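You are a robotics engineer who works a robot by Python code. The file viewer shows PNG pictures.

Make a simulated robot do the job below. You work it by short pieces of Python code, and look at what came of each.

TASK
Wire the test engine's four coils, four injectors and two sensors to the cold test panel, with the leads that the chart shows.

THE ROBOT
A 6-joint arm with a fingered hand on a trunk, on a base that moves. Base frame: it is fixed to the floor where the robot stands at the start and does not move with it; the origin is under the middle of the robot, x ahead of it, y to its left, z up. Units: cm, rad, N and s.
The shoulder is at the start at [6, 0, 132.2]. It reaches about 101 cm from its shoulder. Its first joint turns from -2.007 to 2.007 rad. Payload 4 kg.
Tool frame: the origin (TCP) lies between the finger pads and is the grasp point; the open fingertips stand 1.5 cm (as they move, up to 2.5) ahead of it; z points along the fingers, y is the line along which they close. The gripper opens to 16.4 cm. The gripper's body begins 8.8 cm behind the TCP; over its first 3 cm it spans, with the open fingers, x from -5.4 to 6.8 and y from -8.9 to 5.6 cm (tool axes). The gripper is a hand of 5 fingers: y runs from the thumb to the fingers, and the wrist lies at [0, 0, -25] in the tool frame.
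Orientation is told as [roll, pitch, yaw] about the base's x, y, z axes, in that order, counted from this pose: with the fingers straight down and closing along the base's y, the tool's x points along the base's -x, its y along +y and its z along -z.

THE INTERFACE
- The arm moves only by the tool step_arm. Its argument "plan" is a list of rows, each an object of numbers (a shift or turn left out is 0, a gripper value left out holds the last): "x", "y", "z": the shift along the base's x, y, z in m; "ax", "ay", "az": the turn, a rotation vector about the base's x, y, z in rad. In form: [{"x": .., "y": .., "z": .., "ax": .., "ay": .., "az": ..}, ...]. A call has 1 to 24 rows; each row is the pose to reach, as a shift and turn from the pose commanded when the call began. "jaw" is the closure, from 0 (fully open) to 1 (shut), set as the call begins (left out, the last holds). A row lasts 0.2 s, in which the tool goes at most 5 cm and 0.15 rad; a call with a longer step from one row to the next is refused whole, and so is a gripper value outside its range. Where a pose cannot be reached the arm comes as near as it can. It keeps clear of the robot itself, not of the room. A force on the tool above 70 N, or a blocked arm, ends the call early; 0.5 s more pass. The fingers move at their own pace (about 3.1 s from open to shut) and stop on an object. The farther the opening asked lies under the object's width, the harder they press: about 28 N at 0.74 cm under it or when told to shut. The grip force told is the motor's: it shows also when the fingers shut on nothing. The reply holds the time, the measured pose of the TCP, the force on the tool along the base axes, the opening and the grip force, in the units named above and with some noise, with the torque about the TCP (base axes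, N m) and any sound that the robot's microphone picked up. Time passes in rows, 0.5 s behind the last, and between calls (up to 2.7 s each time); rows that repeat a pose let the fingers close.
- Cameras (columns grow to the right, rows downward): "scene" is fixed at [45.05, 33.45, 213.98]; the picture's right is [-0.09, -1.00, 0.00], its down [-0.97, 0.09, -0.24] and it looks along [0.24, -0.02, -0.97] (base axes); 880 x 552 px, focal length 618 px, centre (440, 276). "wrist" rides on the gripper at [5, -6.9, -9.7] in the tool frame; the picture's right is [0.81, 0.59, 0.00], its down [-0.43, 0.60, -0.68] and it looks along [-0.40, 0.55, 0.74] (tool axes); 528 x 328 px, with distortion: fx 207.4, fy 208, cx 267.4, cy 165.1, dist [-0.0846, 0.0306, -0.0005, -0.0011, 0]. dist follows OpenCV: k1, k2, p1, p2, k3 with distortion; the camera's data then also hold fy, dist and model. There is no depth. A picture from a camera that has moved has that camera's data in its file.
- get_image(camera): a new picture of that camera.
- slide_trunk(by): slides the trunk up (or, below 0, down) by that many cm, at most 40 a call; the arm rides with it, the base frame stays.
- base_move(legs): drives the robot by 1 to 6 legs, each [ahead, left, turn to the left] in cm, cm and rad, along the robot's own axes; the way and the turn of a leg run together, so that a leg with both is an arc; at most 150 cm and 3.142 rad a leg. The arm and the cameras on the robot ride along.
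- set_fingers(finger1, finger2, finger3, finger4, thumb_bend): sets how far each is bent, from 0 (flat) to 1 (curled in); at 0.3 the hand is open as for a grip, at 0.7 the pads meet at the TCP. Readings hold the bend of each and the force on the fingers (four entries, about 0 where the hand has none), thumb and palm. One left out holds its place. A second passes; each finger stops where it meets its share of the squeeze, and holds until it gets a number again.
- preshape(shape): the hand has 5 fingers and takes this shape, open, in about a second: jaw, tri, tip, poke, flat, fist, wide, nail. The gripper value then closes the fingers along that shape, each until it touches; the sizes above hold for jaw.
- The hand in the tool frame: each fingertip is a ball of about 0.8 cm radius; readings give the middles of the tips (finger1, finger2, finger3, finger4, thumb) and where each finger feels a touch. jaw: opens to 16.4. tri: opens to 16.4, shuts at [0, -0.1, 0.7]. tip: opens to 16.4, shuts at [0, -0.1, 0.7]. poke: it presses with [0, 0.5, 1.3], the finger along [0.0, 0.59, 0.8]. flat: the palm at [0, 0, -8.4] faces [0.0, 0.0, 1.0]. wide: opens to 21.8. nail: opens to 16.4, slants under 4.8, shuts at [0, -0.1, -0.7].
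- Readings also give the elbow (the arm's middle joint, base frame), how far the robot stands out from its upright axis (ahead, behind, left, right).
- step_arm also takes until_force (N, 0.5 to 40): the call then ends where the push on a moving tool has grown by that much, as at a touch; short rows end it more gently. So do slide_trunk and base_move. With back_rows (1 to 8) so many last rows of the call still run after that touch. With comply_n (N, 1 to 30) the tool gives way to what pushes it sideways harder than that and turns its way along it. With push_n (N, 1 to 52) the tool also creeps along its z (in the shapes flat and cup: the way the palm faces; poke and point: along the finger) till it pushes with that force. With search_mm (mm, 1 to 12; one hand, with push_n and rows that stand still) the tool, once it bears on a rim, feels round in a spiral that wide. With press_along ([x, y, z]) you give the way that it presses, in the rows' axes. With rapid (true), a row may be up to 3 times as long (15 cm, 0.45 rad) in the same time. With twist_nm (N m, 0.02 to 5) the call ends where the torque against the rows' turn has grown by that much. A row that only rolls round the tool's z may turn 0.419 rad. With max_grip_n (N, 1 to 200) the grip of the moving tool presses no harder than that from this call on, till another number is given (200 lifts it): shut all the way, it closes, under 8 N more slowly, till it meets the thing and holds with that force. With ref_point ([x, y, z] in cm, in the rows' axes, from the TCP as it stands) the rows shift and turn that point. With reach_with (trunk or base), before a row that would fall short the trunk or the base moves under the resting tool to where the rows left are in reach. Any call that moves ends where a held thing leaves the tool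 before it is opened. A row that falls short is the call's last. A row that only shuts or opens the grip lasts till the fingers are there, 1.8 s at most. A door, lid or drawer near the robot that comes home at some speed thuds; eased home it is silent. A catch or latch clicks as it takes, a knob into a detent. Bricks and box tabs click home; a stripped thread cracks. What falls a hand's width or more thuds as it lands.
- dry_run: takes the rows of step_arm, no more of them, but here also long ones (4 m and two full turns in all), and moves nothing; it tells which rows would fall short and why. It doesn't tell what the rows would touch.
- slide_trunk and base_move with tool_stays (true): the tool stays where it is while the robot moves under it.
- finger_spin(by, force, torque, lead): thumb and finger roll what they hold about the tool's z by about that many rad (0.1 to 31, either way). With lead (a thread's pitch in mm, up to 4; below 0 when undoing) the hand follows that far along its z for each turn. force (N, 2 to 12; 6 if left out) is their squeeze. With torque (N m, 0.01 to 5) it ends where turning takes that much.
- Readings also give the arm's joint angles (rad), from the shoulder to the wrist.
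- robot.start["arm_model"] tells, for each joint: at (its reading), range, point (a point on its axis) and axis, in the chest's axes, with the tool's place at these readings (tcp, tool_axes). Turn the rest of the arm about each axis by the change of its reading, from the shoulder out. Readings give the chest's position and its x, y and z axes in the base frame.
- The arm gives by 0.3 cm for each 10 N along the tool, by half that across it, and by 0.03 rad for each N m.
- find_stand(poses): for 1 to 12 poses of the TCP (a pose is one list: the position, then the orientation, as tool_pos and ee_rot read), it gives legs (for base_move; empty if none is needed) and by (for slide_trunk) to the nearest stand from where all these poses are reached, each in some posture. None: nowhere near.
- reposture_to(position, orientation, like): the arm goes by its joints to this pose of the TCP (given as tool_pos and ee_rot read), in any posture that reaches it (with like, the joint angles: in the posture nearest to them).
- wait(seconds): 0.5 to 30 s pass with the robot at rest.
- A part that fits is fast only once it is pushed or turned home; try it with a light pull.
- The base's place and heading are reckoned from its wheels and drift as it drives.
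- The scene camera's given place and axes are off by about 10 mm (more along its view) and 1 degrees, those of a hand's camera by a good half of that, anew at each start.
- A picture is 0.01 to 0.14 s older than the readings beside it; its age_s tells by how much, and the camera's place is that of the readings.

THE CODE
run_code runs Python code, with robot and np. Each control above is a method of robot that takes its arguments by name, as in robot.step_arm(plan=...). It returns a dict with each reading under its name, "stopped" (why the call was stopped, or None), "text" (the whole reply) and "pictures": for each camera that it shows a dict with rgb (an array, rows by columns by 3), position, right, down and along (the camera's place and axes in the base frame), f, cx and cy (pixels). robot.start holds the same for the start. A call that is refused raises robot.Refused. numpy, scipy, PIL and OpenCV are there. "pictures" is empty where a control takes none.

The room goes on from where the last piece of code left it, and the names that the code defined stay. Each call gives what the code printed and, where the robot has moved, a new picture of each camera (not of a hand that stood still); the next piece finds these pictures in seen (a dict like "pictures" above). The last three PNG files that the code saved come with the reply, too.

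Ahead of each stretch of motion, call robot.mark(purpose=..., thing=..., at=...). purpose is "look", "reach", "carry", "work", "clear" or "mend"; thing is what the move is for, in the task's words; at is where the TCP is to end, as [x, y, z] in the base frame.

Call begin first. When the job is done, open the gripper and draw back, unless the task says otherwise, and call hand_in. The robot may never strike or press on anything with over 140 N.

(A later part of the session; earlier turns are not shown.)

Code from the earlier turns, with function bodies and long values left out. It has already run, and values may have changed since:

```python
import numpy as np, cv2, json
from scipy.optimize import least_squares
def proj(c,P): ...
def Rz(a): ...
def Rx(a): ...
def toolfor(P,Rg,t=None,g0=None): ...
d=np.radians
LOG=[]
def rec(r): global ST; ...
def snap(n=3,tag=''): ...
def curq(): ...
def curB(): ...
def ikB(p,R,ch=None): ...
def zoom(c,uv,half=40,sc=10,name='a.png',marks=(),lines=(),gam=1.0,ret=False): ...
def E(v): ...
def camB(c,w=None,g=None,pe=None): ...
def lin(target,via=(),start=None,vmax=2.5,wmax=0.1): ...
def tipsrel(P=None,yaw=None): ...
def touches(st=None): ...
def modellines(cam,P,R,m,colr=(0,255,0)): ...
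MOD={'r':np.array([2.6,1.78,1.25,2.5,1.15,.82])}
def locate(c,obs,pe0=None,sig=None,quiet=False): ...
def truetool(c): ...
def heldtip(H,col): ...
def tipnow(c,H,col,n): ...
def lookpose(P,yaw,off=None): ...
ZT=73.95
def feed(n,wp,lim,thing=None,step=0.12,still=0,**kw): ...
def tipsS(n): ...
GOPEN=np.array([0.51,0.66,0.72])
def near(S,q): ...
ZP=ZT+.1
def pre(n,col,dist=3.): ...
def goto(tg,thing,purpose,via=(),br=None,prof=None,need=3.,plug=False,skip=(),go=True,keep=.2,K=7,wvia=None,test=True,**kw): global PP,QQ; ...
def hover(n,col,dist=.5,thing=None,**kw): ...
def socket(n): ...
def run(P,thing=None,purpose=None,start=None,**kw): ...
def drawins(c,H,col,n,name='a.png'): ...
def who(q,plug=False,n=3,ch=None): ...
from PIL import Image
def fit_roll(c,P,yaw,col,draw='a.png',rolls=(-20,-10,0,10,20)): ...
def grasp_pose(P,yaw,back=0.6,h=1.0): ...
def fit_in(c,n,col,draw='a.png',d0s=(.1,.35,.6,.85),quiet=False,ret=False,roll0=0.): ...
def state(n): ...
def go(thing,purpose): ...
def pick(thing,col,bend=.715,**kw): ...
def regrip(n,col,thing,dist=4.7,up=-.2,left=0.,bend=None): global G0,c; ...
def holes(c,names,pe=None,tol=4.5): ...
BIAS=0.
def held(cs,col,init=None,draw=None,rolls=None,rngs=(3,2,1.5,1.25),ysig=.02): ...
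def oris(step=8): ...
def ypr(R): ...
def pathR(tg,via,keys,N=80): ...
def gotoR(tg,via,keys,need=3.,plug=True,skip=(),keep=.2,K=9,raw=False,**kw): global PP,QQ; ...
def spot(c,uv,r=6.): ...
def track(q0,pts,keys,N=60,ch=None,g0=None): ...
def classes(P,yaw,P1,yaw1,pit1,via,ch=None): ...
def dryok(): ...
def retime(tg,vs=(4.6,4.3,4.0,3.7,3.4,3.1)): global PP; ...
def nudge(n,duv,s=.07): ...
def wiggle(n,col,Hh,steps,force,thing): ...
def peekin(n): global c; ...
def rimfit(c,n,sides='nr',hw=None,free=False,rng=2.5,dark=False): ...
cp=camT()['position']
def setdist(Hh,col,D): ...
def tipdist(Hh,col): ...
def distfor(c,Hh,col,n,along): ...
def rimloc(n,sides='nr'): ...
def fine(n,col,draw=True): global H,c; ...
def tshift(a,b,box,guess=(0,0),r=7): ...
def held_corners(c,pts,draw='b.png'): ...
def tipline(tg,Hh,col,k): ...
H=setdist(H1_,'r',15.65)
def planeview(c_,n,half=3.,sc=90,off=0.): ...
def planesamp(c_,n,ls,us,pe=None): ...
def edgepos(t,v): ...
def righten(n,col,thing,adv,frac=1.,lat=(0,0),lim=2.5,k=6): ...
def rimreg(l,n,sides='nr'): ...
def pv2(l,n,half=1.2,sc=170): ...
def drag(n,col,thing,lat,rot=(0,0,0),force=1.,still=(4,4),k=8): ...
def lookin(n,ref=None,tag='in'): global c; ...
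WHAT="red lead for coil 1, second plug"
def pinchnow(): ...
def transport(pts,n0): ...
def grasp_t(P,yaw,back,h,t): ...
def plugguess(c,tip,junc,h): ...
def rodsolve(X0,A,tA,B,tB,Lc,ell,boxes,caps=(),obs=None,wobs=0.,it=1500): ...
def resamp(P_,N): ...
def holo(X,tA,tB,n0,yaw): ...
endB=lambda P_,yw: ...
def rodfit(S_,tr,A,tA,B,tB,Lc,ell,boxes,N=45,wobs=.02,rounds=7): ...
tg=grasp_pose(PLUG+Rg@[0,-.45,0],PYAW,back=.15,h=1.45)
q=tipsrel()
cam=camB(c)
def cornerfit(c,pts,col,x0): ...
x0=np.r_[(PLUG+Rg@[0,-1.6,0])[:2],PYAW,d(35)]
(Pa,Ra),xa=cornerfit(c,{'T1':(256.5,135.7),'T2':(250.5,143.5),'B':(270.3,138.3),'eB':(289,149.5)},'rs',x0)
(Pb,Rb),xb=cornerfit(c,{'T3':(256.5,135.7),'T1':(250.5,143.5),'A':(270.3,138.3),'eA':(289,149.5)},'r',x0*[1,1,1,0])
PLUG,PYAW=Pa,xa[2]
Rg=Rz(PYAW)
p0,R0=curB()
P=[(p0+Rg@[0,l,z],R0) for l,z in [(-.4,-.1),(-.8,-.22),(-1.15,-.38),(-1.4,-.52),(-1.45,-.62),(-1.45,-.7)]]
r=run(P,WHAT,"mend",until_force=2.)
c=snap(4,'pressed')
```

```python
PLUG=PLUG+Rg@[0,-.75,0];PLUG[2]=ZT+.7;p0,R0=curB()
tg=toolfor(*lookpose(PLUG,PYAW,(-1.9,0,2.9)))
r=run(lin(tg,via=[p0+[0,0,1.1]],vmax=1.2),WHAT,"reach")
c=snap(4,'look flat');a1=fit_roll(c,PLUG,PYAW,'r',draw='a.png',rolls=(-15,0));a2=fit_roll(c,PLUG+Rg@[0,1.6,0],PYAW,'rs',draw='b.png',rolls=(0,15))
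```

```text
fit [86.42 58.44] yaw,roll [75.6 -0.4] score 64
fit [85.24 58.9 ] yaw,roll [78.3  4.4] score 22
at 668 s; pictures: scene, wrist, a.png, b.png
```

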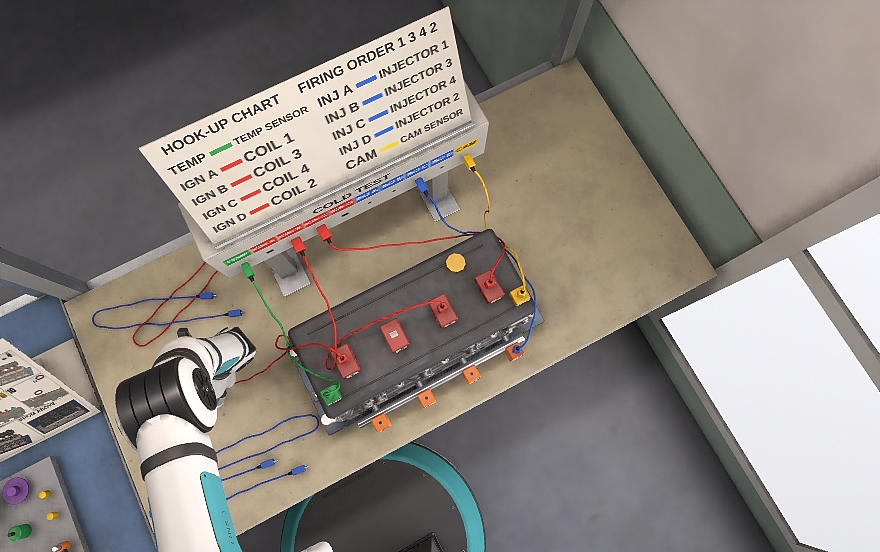

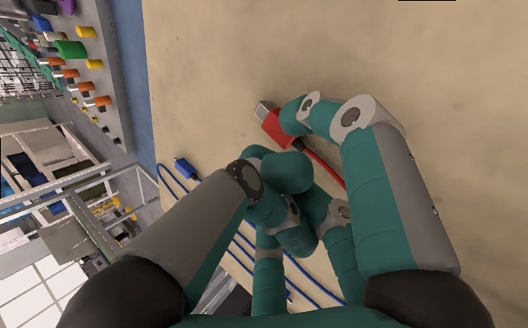

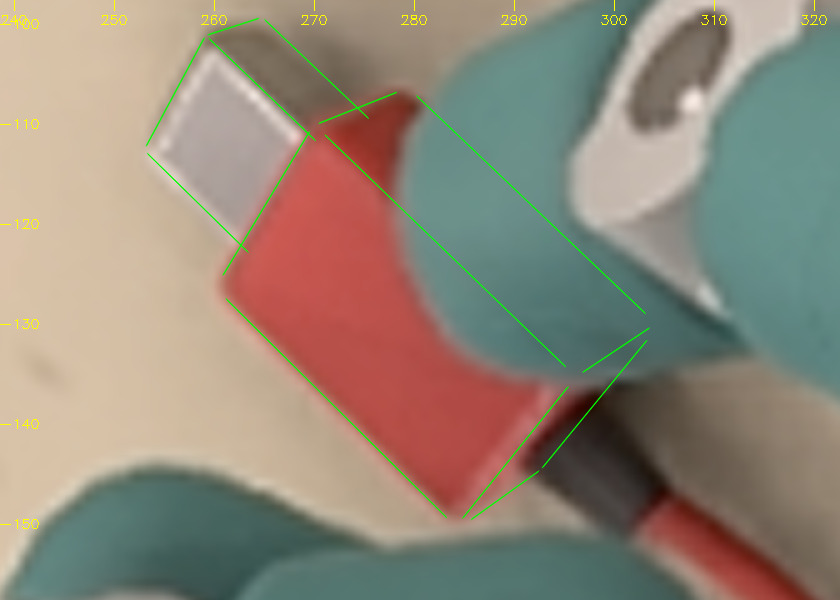

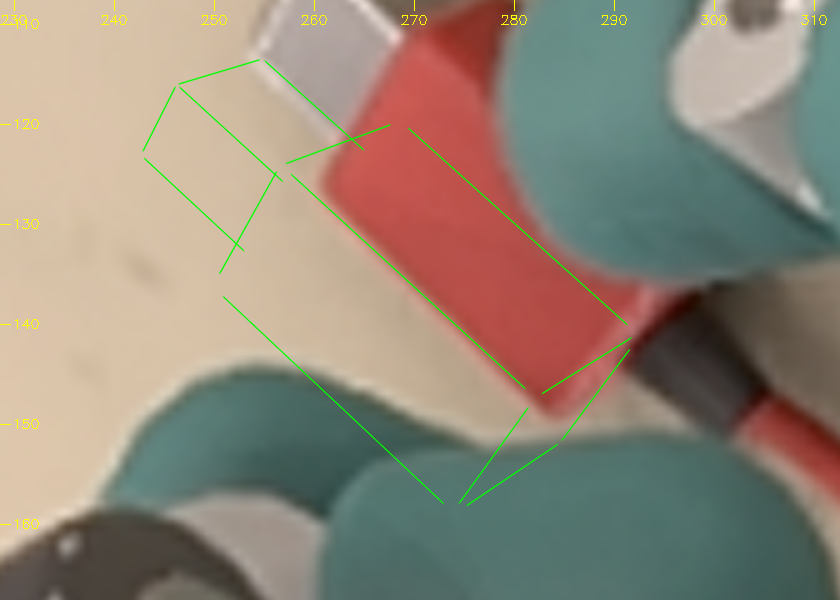

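```python
PLUG,PYAW=a1[0],a1[1]
pick(WHAT,'r',bend=.70,back=1.0,h=1.15)
H=held(c,'r',H,draw='a.png',ysig=.05)
```

```text
tips f1,f3 (fwd,left,above table) [[-1.08, -2.28, 1.24], [-1.13, 2.26, 1.27]]
bend [0.64, 0.63] fingers [6.1, 0.1, 6.6, 0.0]
tips f1,f3 (fwd,left,above table) [[-0.65, -1.56, 1.45], [-0.7, 1.52, 1.3]]
held: centre [ 0.95  0.06 -0.49] roll,pitch,yaw [0.3 2.3 3.4] sd [1.5 1.1 0.7] tip [ 3.54  0.21 -0.59] score 50
held: centre [ 1.02  0.2  -0.68] roll,pitch,yaw [0.1 2.5 3.3] tip [ 3.62  0.35 -0.79] score 48
at 670 s; pictures: scene, wrist, a.png
```

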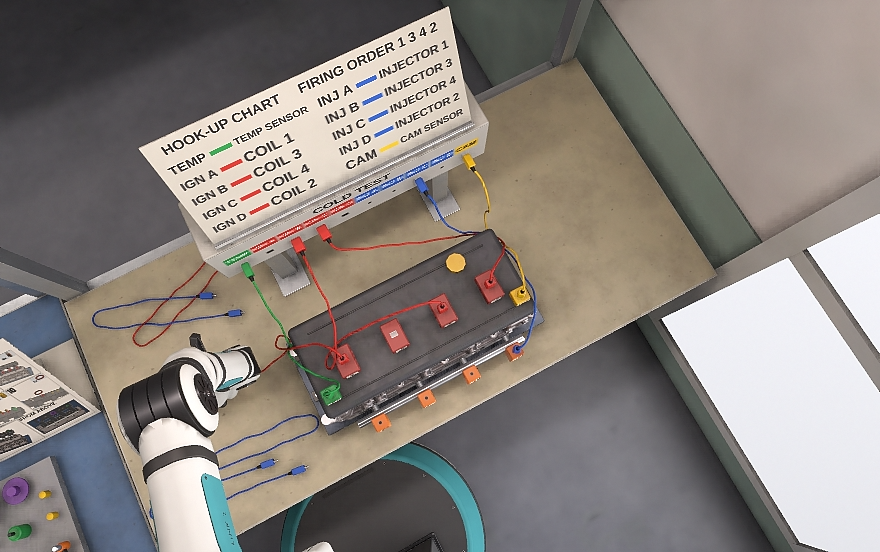

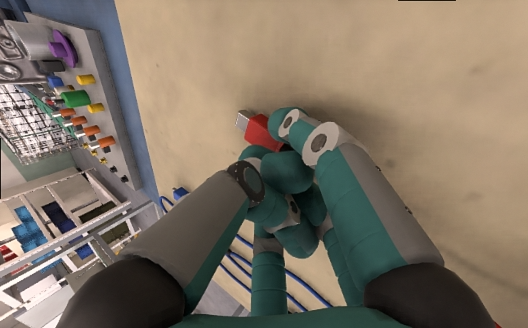

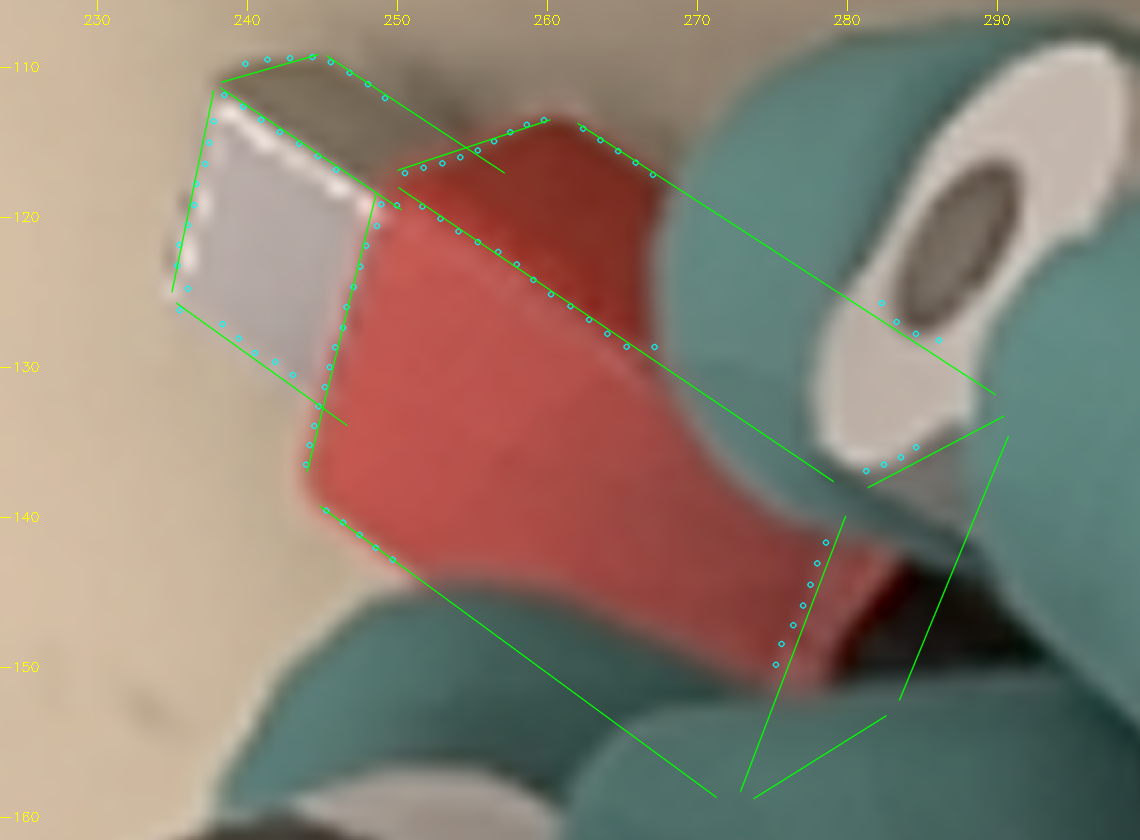

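```python
t=touches(c['st']);print([((np.array(t[k])-H[0])@H[1]).round(2) for k in(0,2)])
for i in (179,128,113,35):
    l=LOG[i];Hh=held(l,'r',None,ysig=.05);t=touches(l['st']);print(l['tag'],[((np.array(t[k])-Hh[0])@Hh[1]).round(2) for k in(0,2)],l['st']['finger forces'][0:3:2])
```

```text
[array([-1.13, -1.03,  0.7 ]), array([-0.99,  0.77,  0.59])]
held: centre [ 0.99  0.2  -0.69] roll,pitch,yaw [ 3.9 -0.7  1. ] tip [ 3.59  0.24 -0.66] score 55
held red lead for coil 1, first plug [array([-1.05, -1.07,  0.79]), array([-0.91,  0.75,  0.65])] [6.6, 5.8]
held: centre [ 0.95  0.2  -0.36] roll,pitch,yaw [ 1.9 -9.4  0.4] tip [3.52 0.22 0.06] score 55
held second red lead's other plug [array([-0.85, -1.16,  0.47]), array([-0.93,  0.71,  0.5 ])] [8.2, 5.7]
held: centre [ 0.84  0.2  -0.47] roll,pitch,yaw [-0.1  0.3 -0.2] tip [ 3.44  0.19 -0.48] score 51
held second red lead's first plug [array([-0.92, -1.22,  0.46]), array([-0.86,  0.78,  0.45])] [5.9, 6.0]
held: centre [ 0.27  0.2  -0.41] roll,pitch,yaw [-1.2  4.3  1.1] tip [ 2.86  0.25 -0.6 ] score 44
held R1b [array([-0.3 , -1.21,  0.19]), array([-0.18,  0.72,  0.59])] [6.3, 4.7]
at 670 s; pictures: none, as the robot has not moved
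```

```python
SK='pIGNA';TH_="red plug into IGN A";p0=pinchnow();tg=pre(SK,'r',3.)
goto(tg,TH_,"carry",via=[p0+[-.3,-1,5],[84,51,94],[84.5,42,109],[86,32.5,112],[89,27.5,108]],br=0,plug=True,test=False,skip=('C1',))
print([who(QQ[i],n=2,plug=True) for i in (len(QQ)*k//10 for k in (5,7,8,9))],who(QQ[-1],plug=True))
```

```text
min clear 0.47 at 0 (sphere 0), margin 0.23, min|j6| 0.45, rows 15
[86, 58, 75]:0.5 [86, 56, 81]:3.4 [85, 54, 89]:8.2 [84, 50, 96]:7.2 [84, 46, 104]:7.9 [85, 41, 109]:8.0 [86, 35, 111]:6.4 [88, 30, 109]:3.7 [91, 27, 106]:1.7
[0.06 1.72 1.26 1.57 0.63 0.89] -> [0.47 0.85 2.07 2.49 0.45 0.85] turn [1.33, 1.32]
[[(8.3, 'G', 2), (9.5, 'panel', 23)], [(7.9, 'G', 0), (10.0, 'panel', 27)], [(6.6, 'G', 27), (8.5, 'panel', 27)], [(4.6, 'G', 27), (5.4, 'C3', 0)]] [(1.7, 'C3', 0), (2.7, 'G', 4), (3.7, 'panel', 27)]
at 670 s; pictures: none, as the robot has not moved
```

```python
r=go(TH_,"carry")
c=snap(4,'pre '+SK);H=held(c,'r',H,draw='b.png',ysig=.08)
ob_=holes(c,['pIGNA','pIGND','pINJA'],tol=6);print(ob_)
if ob_: locate(c,ob_)
else: c['pe']=np.zeros(6)
tipnow(c,H,'r',SK);drawins(c,H,'r',SK);print(tipdist(H,'r'),BIAS)
```

```text
at [0.47 0.85 2.08 2.51 0.47 0.83] off [ 0.05  0.   -0.22] fingers 5.5 5.7 []
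held: centre [ 1.15  0.2  -0.86] roll,pitch,yaw [-1.3  1.8  1.3] tip [ 3.75  0.26 -0.94] score 62
pIGNA [210.7  97.2] pred [211.8  98.2] area 128 
{'pIGNA': array([210.72,  97.23])}
pose error [-0.08  0.05 -0.04] [0.   0.01 0.01] res [0. 0.]
tip in socket frame (along,left,up) [-3.07 -0.05 -0.44] roll,pitch,yaw [-1.5  1.6  1.4]
15.965807655639534 0.0
at 673 s; pictures: scene, wrist, b.png, a.png
```

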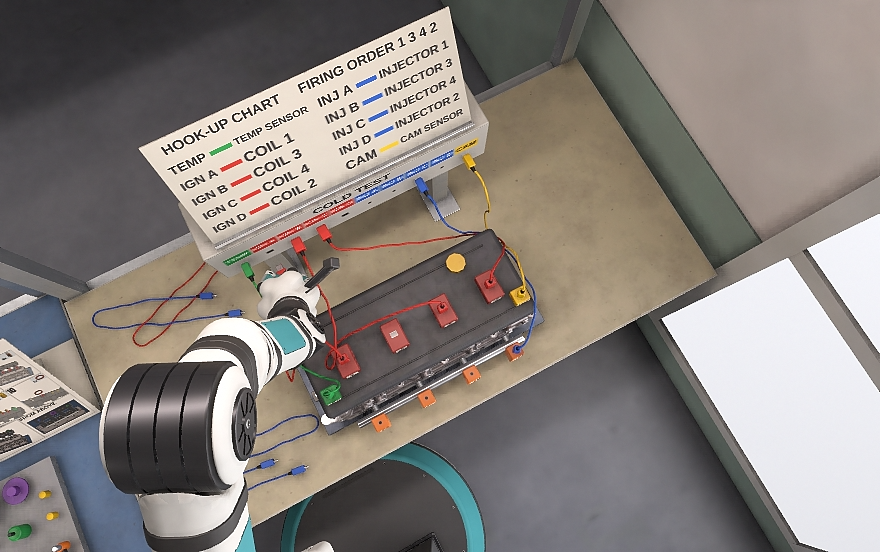

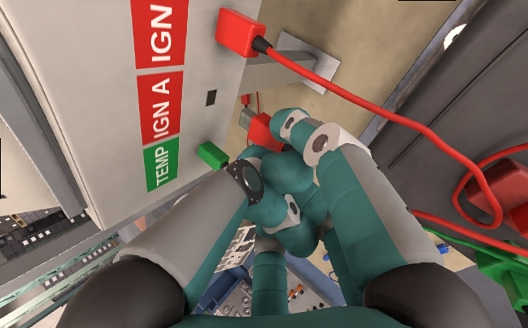

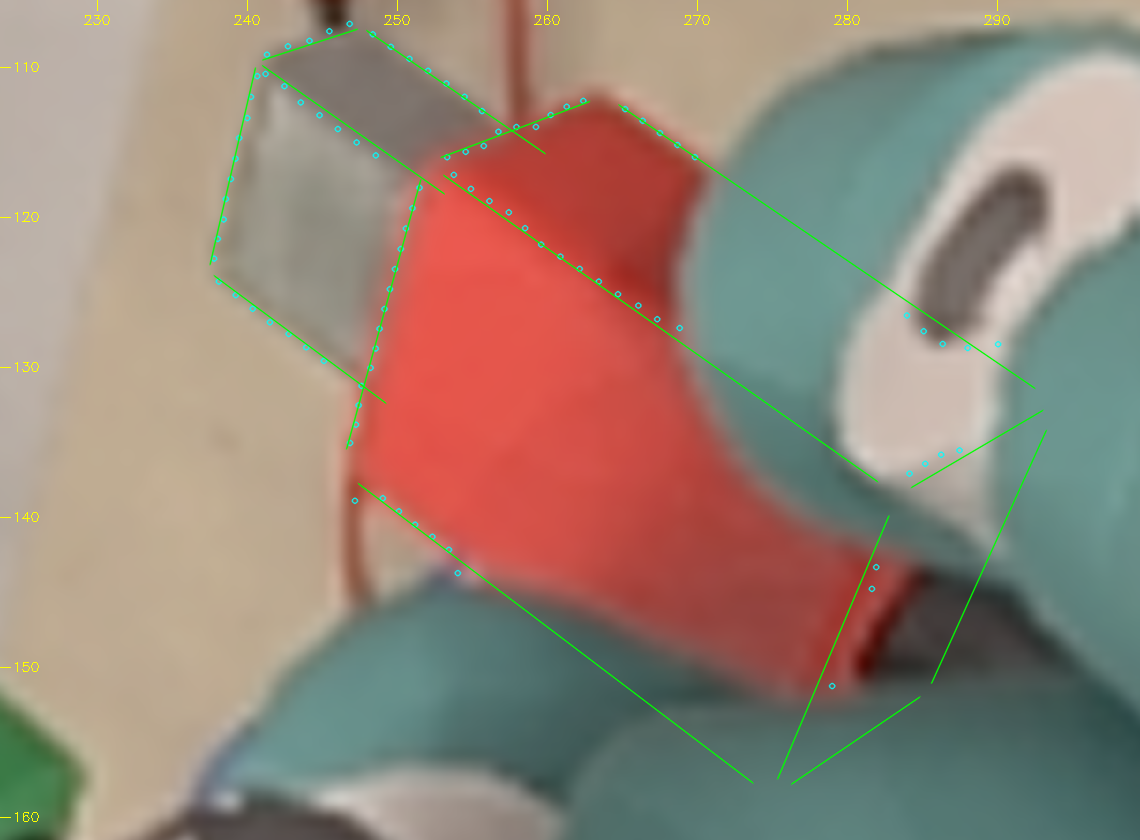

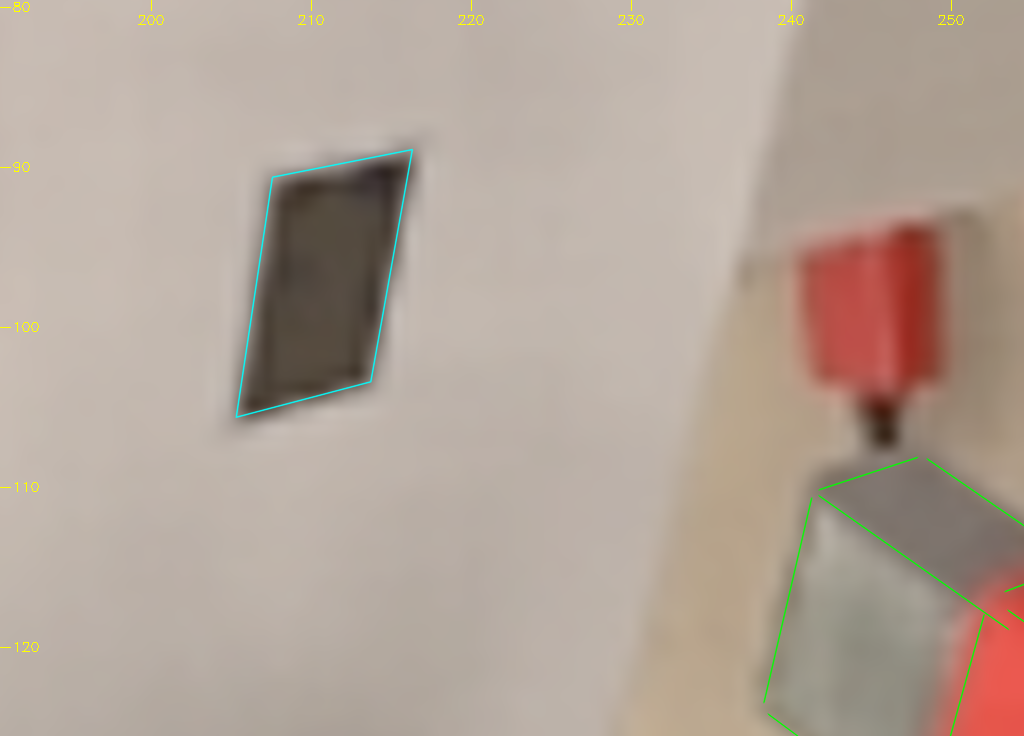

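```python
hover(SK,'r',dist=.5,thing=TH_);pe=c['pe'].copy();c=snap(5,'hover '+SK);c['pe']=pe
H=held(c,'r',H,draw='b.png',ysig=.08,rngs=(1.5,1.25,1.));print(tipdist(H,'r'));tipnow(c,H,'r',SK);drawins(c,H,'r',SK);print(ST['finger forces'])
```

```text
held: centre [ 1.11  0.2  -0.81] roll,pitch,yaw [-1.7  1.4  1. ] tip [ 3.71  0.25 -0.88] score 56
15.894776524085824
tip in socket frame (along,left,up) [-0.52  0.07 -0.09] roll,pitch,yaw [-0.6 -0.2 -0.2]
[5.7, 0.0, 5.7, 0.0, 0.1, 0.0]
at 675 s; pictures: scene, wrist, b.png, a.png
```

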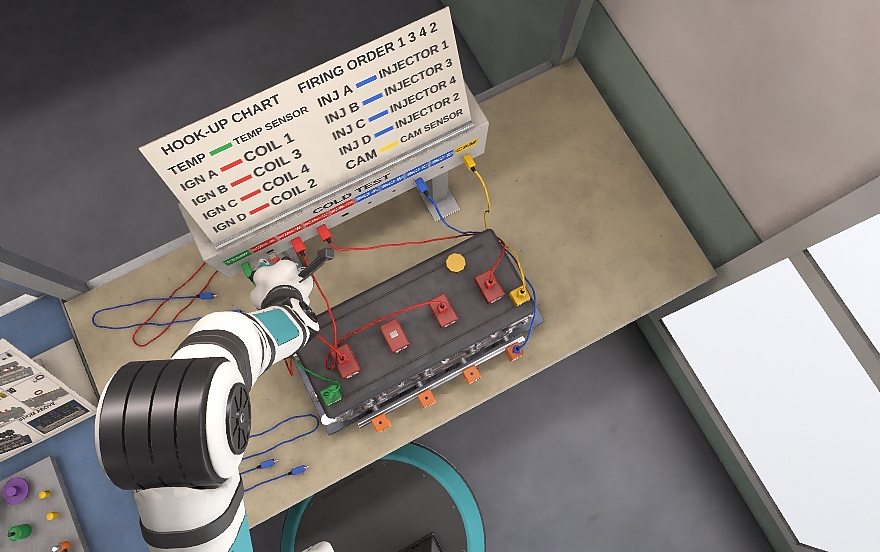

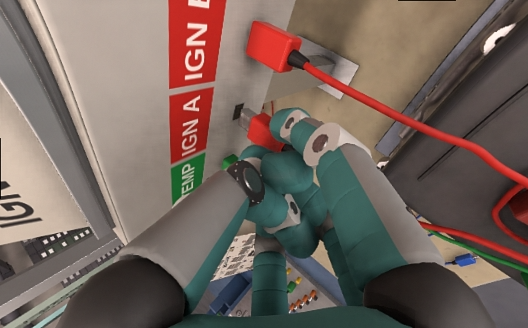

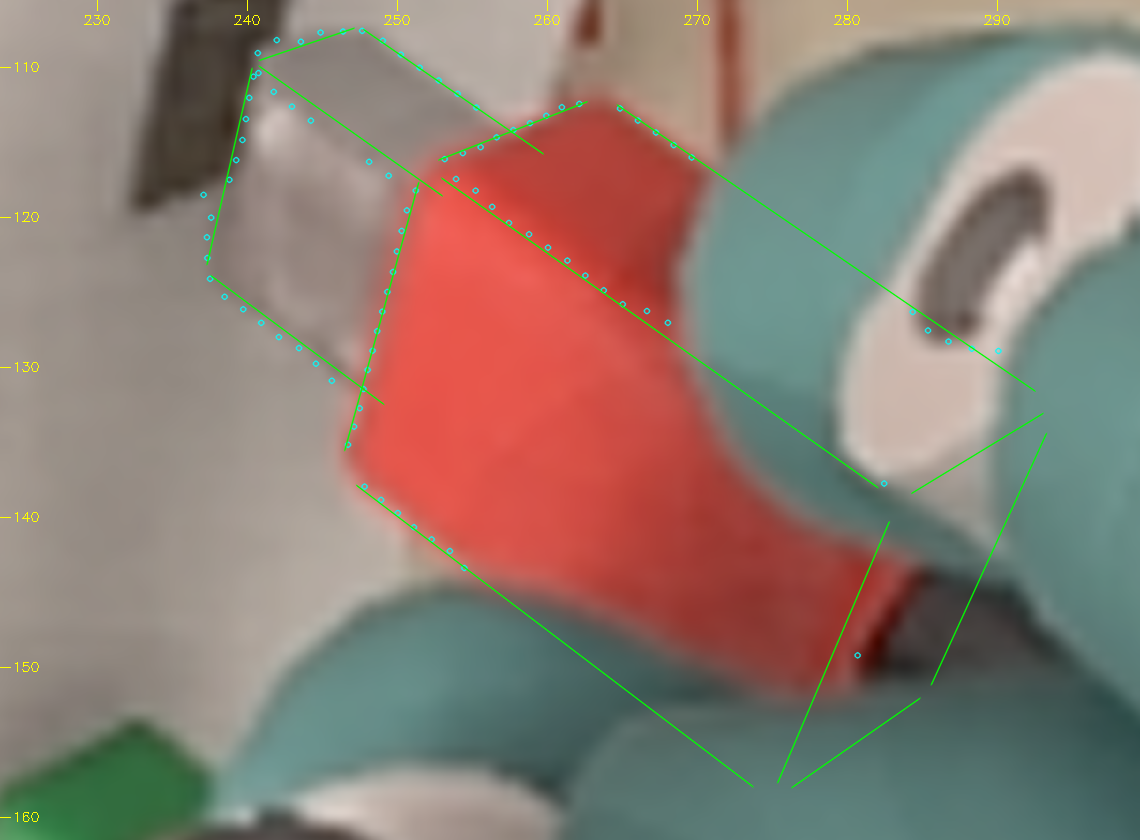

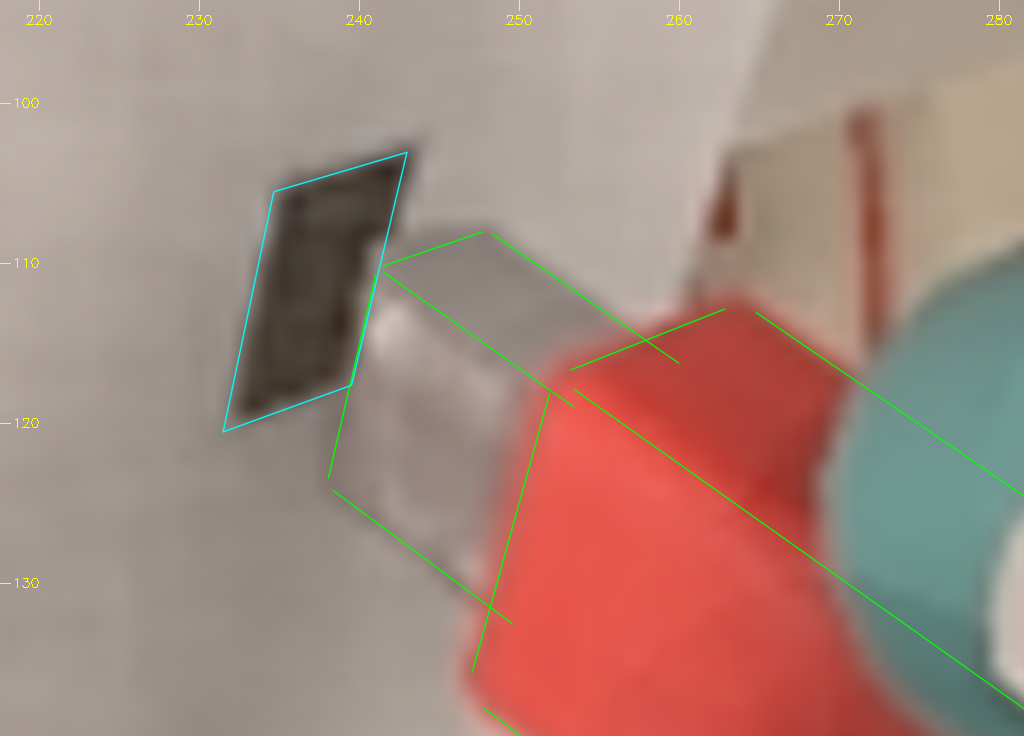

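```python
def rayenter(n,col,thing,before=.22,past=.14,depth=.6,lim=2.5,off=(0,0)):
    p,R=truetool(c);t,Rp=heldtip(H,col);S_,Rs=socket(n);e=Rs.T@(p+R@t-S_);v=Rs.T@R@(t-cp);v=v/v[0];o=np.r_[0,off]
    pts=[o-before*v,o+past*v,o+past*v*[1,.7,.7]+[.14,0,0],o+[depth,0,0]+past*v*[0,.3,.3]];print('ray',v.round(2))
    return feed(n,[w-e for w in pts],lim,thing,step=.11)
nudge(SK,(.45,-.3));tipnow(c,H,'r',SK)
cfree=c;r=rayenter(SK,'r',TH_)
pe=c['pe'].copy();c=snap(6,'in '+SK);c['pe']=pe;tipnow(c,H,'r',SK);print(tshift(cfree,c,(272,138,288,154),(0,0)))
Image.fromarray(np.hstack([zoom(c,(250,120),(20,20),14,None,gam=.7,ret=True),pv2(c,SK,1.4,200)])).save('a.png')
```

```text
tip in socket frame (along,left,up) [-0.51  0.09 -0.06] roll,pitch,yaw [-0.6 -0.2 -0.2]
ray [ 1.    0.99 -1.36]
moved [0.63 0.07 0.04] force [-1.5 -0.3 -0.9] fingers 6.1 6.0 ['stopped in row 16: the force on the tool changed by as much as was asked; the commanded po']
tip in socket frame (along,left,up) [ 0.13  0.12 -0.05] roll,pitch,yaw [-0.7 -0.2 -0.2]
(array([1.83, 0.33]), 0.98)
at 678 s; pictures: scene, wrist, a.png
```

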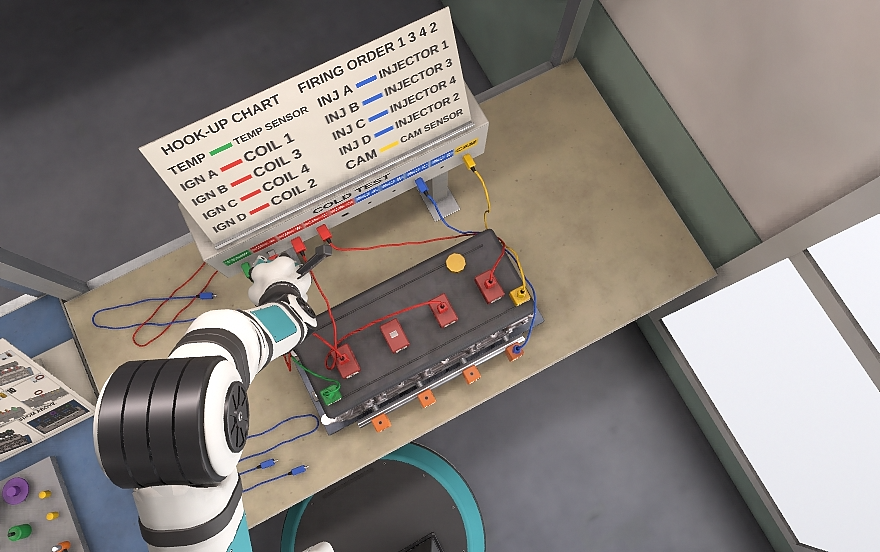

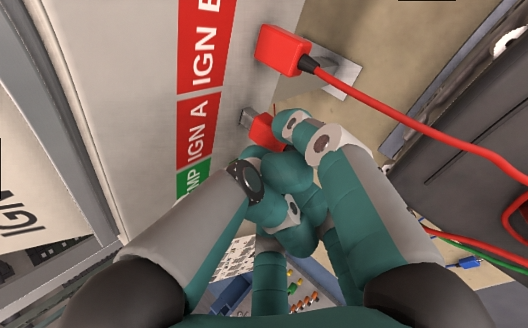

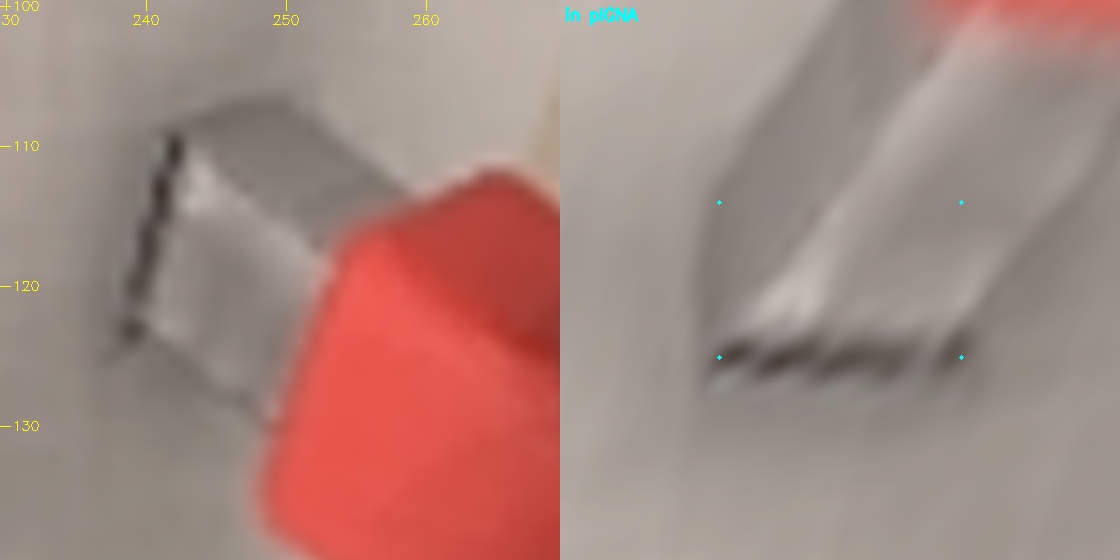

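```python
def lookp(n,ref,box=(272,138,288,154),ctr=(250,120)):
    global c
    pe=c['pe'].copy();c0=c;c=snap(6,'in '+n);c['pe']=pe;tipnow(c,H,'r',n);print('tail shift',tshift(ref,c,box,(0,0)))
    Image.fromarray(np.vstack([np.hstack([zoom(l,ctr,(20,18),14,None,gam=.7,ret=True) for l in (c0,c)]),np.hstack([pv2(l,n,1.4,200) for l in (c0,c)])])).save('a.png')
r=drag(SK,'r',TH_,(.15,.35),rot=(0,0,0),force=1.,still=(2,3),k=6)
lookp(SK,cfree)
```

```text
tip moved [0.14 0.11 0.25] force [0.1 0.4 0.1] fingers [5.2, 5.3] ['mean force: [-0.23, -0.17, -0.3]']
tip in socket frame (along,left,up) [0.28 0.25 0.2 ] roll,pitch,yaw [-0.6 -0.3 -0.2]
tail shift (array([1.33, 0.17]), 0.97)
at 681 s; pictures: scene, wrist, a.png
```

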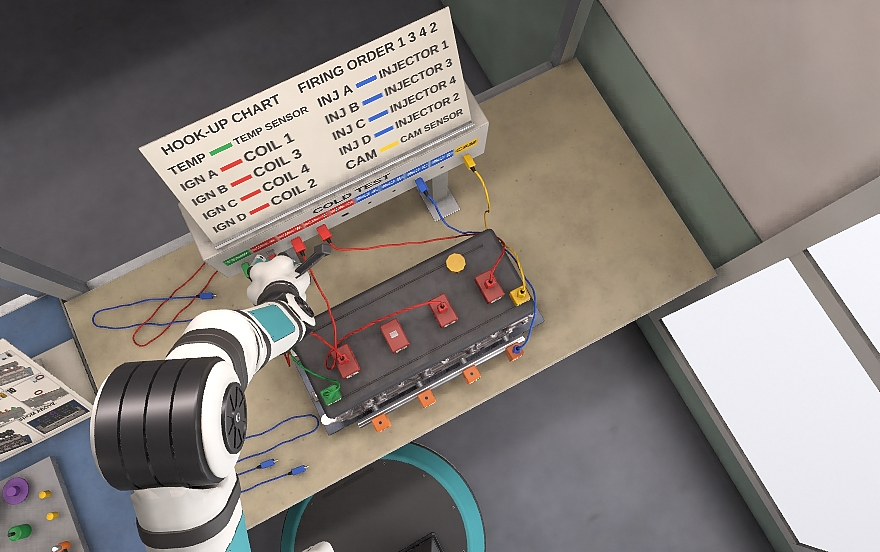

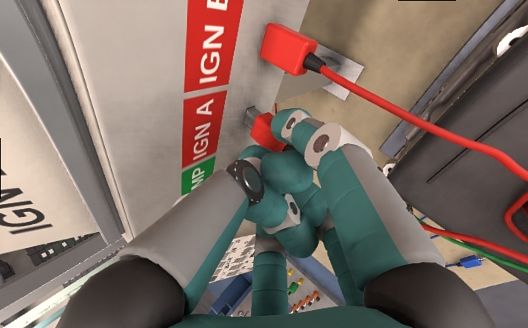

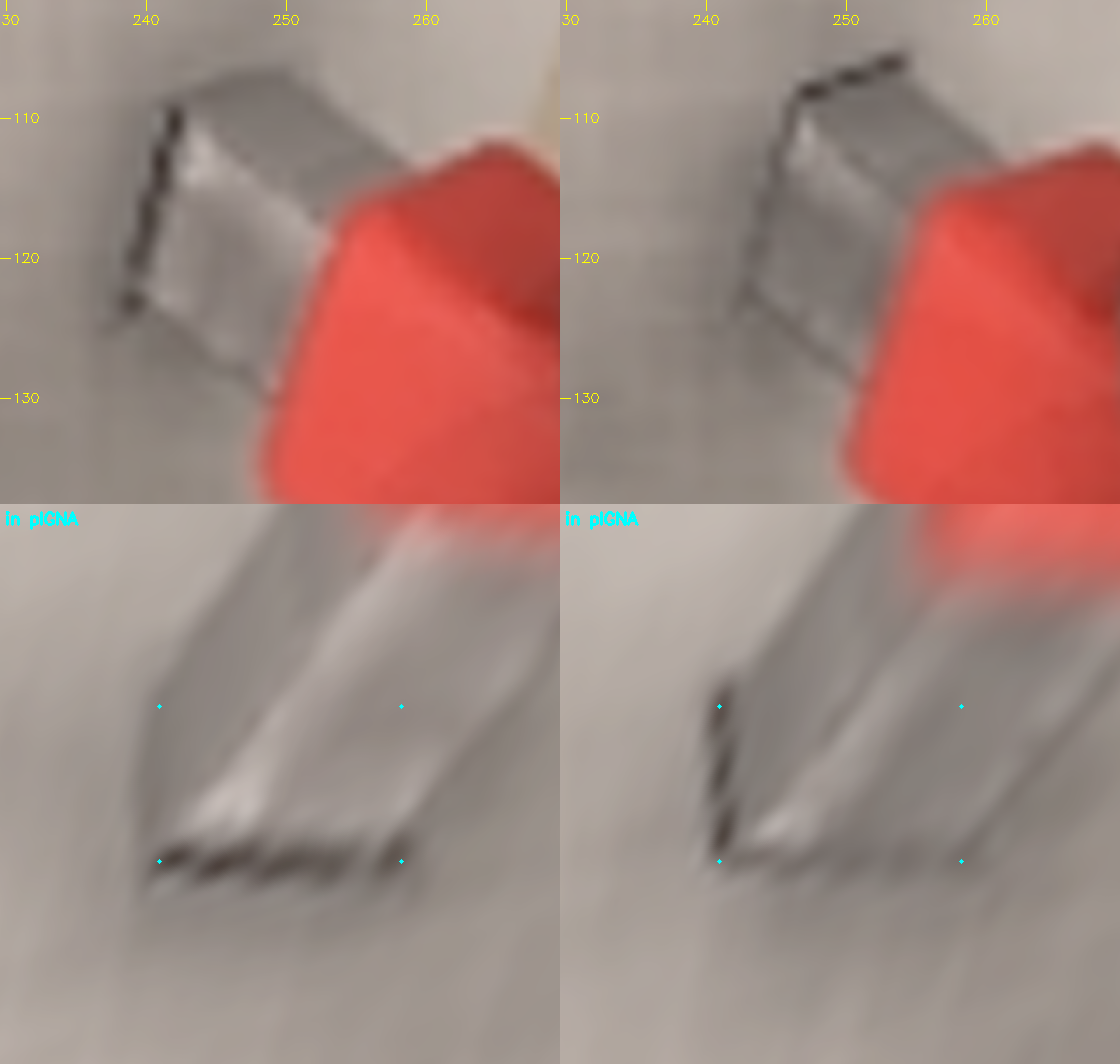

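```python
r=feed(SK,[(.3,-.1,-.12),(.85,-.13,-.17)],5.5,TH_,step=.12)
lookp(SK,cfree);state(SK)
```

```text
moved [ 0.58 -0.1  -0.11] force [-3.4  0.2  0.7] fingers 6.4 6.9 []
tip in socket frame (along,left,up) [0.87 0.13 0.04] roll,pitch,yaw [-0.6  0.1 -0.1]
tail shift (array([4.  , 0.83]), 0.95)
touch [[-2.93, -0.94, 0.75], [-2.98, 0.81, 0.66]] hand centre [-2.83 -0.24  0.85]
at 683 s; pictures: scene, wrist, a.png
```

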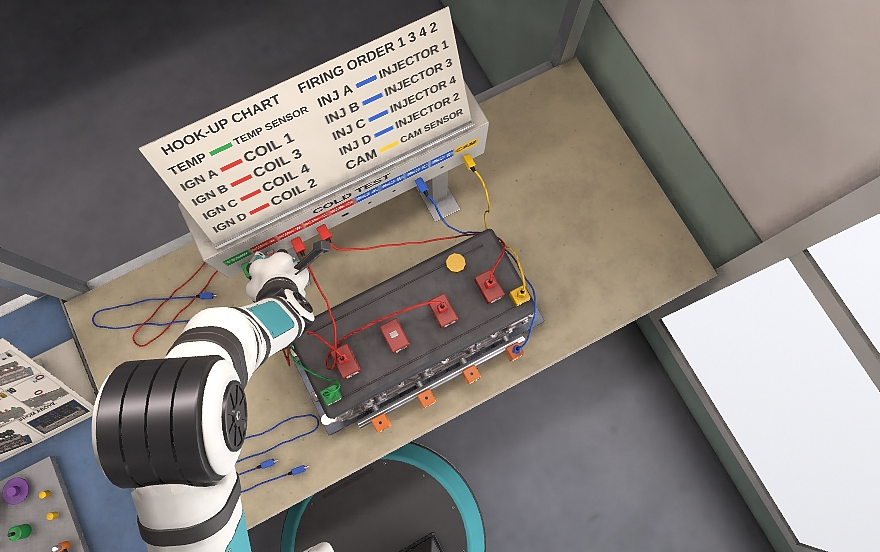

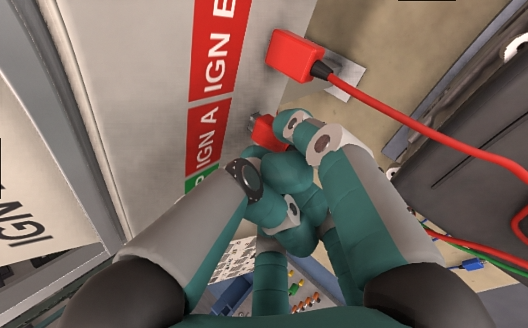

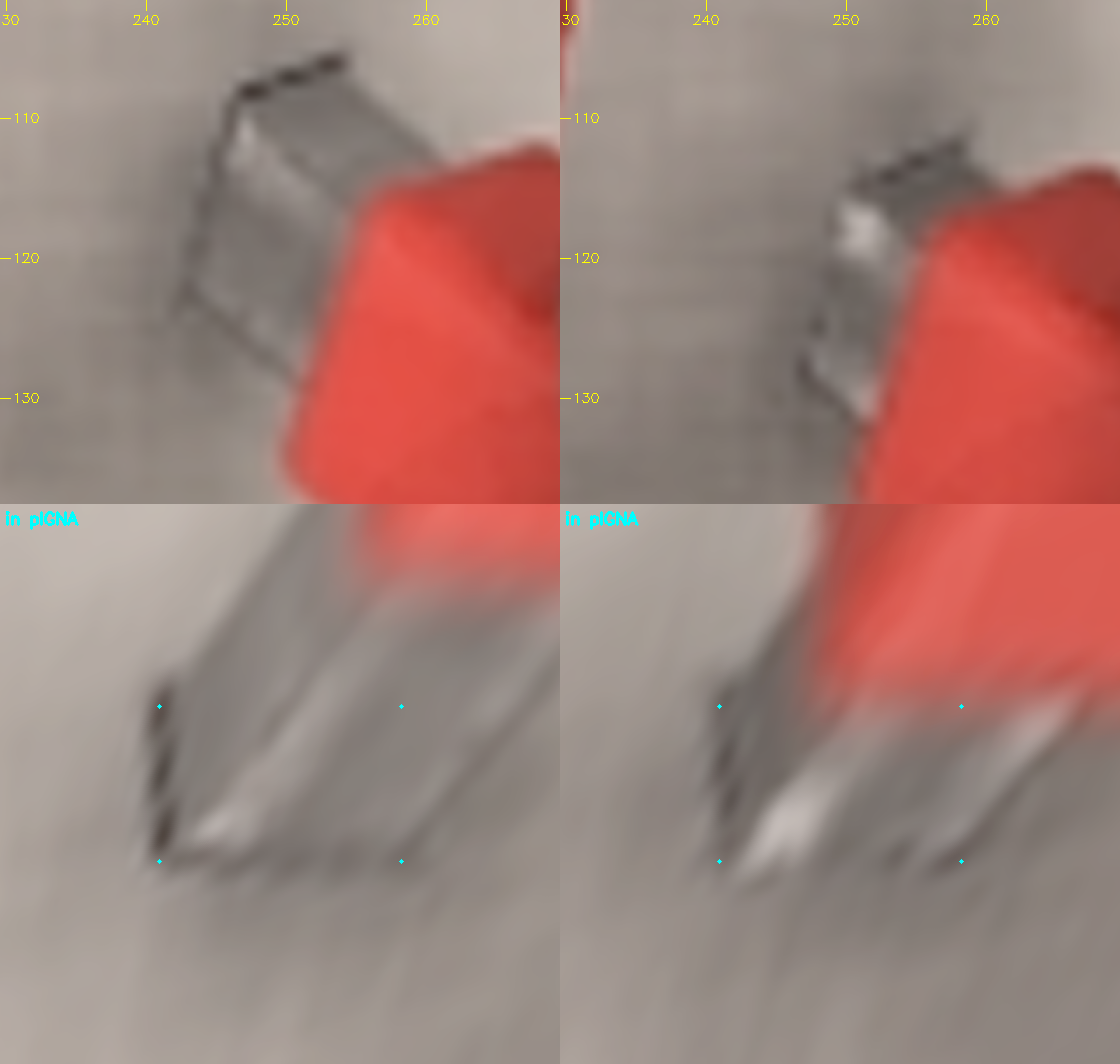

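```python
r=feed(SK,[(.2,0,0)],3.,TH_,step=.1)
q=regrip(SK,'r',TH_,dist=4.8,up=-.2,left=-.1)
x=fit_in(c,SK,'r',draw='a.png',d0s=(.4,.6,.8));print(ST['finger forces'])
```

```text
moved [0.26 0.07 0.  ] force [-6.   0.3  1.2] fingers 6.8 6.9 []
!! bends [0.61, 0.81, 0.59, 0.9, 1.0]
in pIGNA depth 0.56 roll,pitch,yaw [ 1.3  1.  -0.2] off [-0.  0.] pinch on plug [-0.94 -0.04  0.65] score 39
[0.0, 0.1, 0.0, 0.0, 0.1, 0.0]
at 685 s; pictures: scene, wrist, a.png
```

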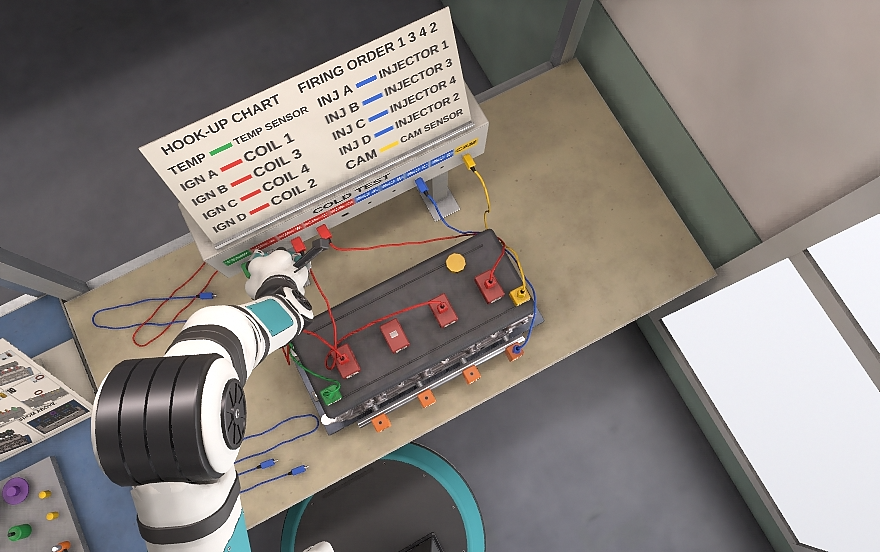

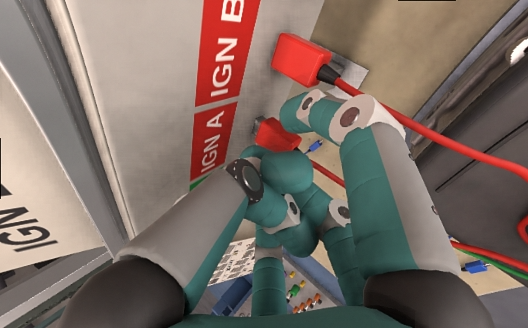

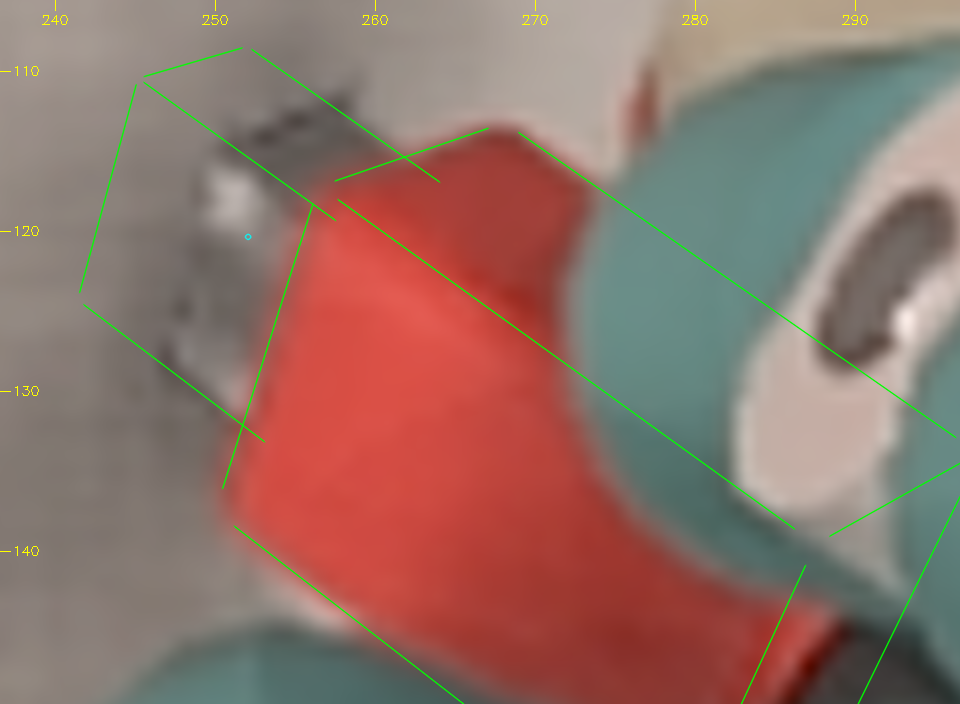

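```python
G0=GOPEN.copy();pe=c['pe'].copy();S_,Rs=socket(SK);p,R=toolfor(S_+Rs@[-4.8,-.1,-.2],Rs,g0=G0);tg=(p-pe[:3],E(pe[3:]).T@R)
r=run(lin(tg,vmax=1.5,wmax=.08),TH_,"work");q=tipsS(SK);print(r['bend'],r['finger forces'])
c=snap(4,'behind '+SK);c['pe']=pe;x=fit_in(c,SK,'r',draw='a.png',d0s=(.4,.6,.8))
```

```text
tips f1,f3,f2 (along,left,up) [[-4.97, -2.49, -0.09], [-4.89, 2.12, -0.04], [-4.48, -0.1, 2.41]]
[0.62, 0.81, 0.62, 0.9, 1.0] [0.1, 0.1, 0.0, 0.0, 0.1, 0.1]
behind pIGNA depth 0.62 roll,pitch,yaw [ 1.2  1.  -2. ] off [0.07 0.03] pinch on plug [-2.91 -0.39 -0.15] score 67
at 686 s; pictures: scene, wrist, a.png
```

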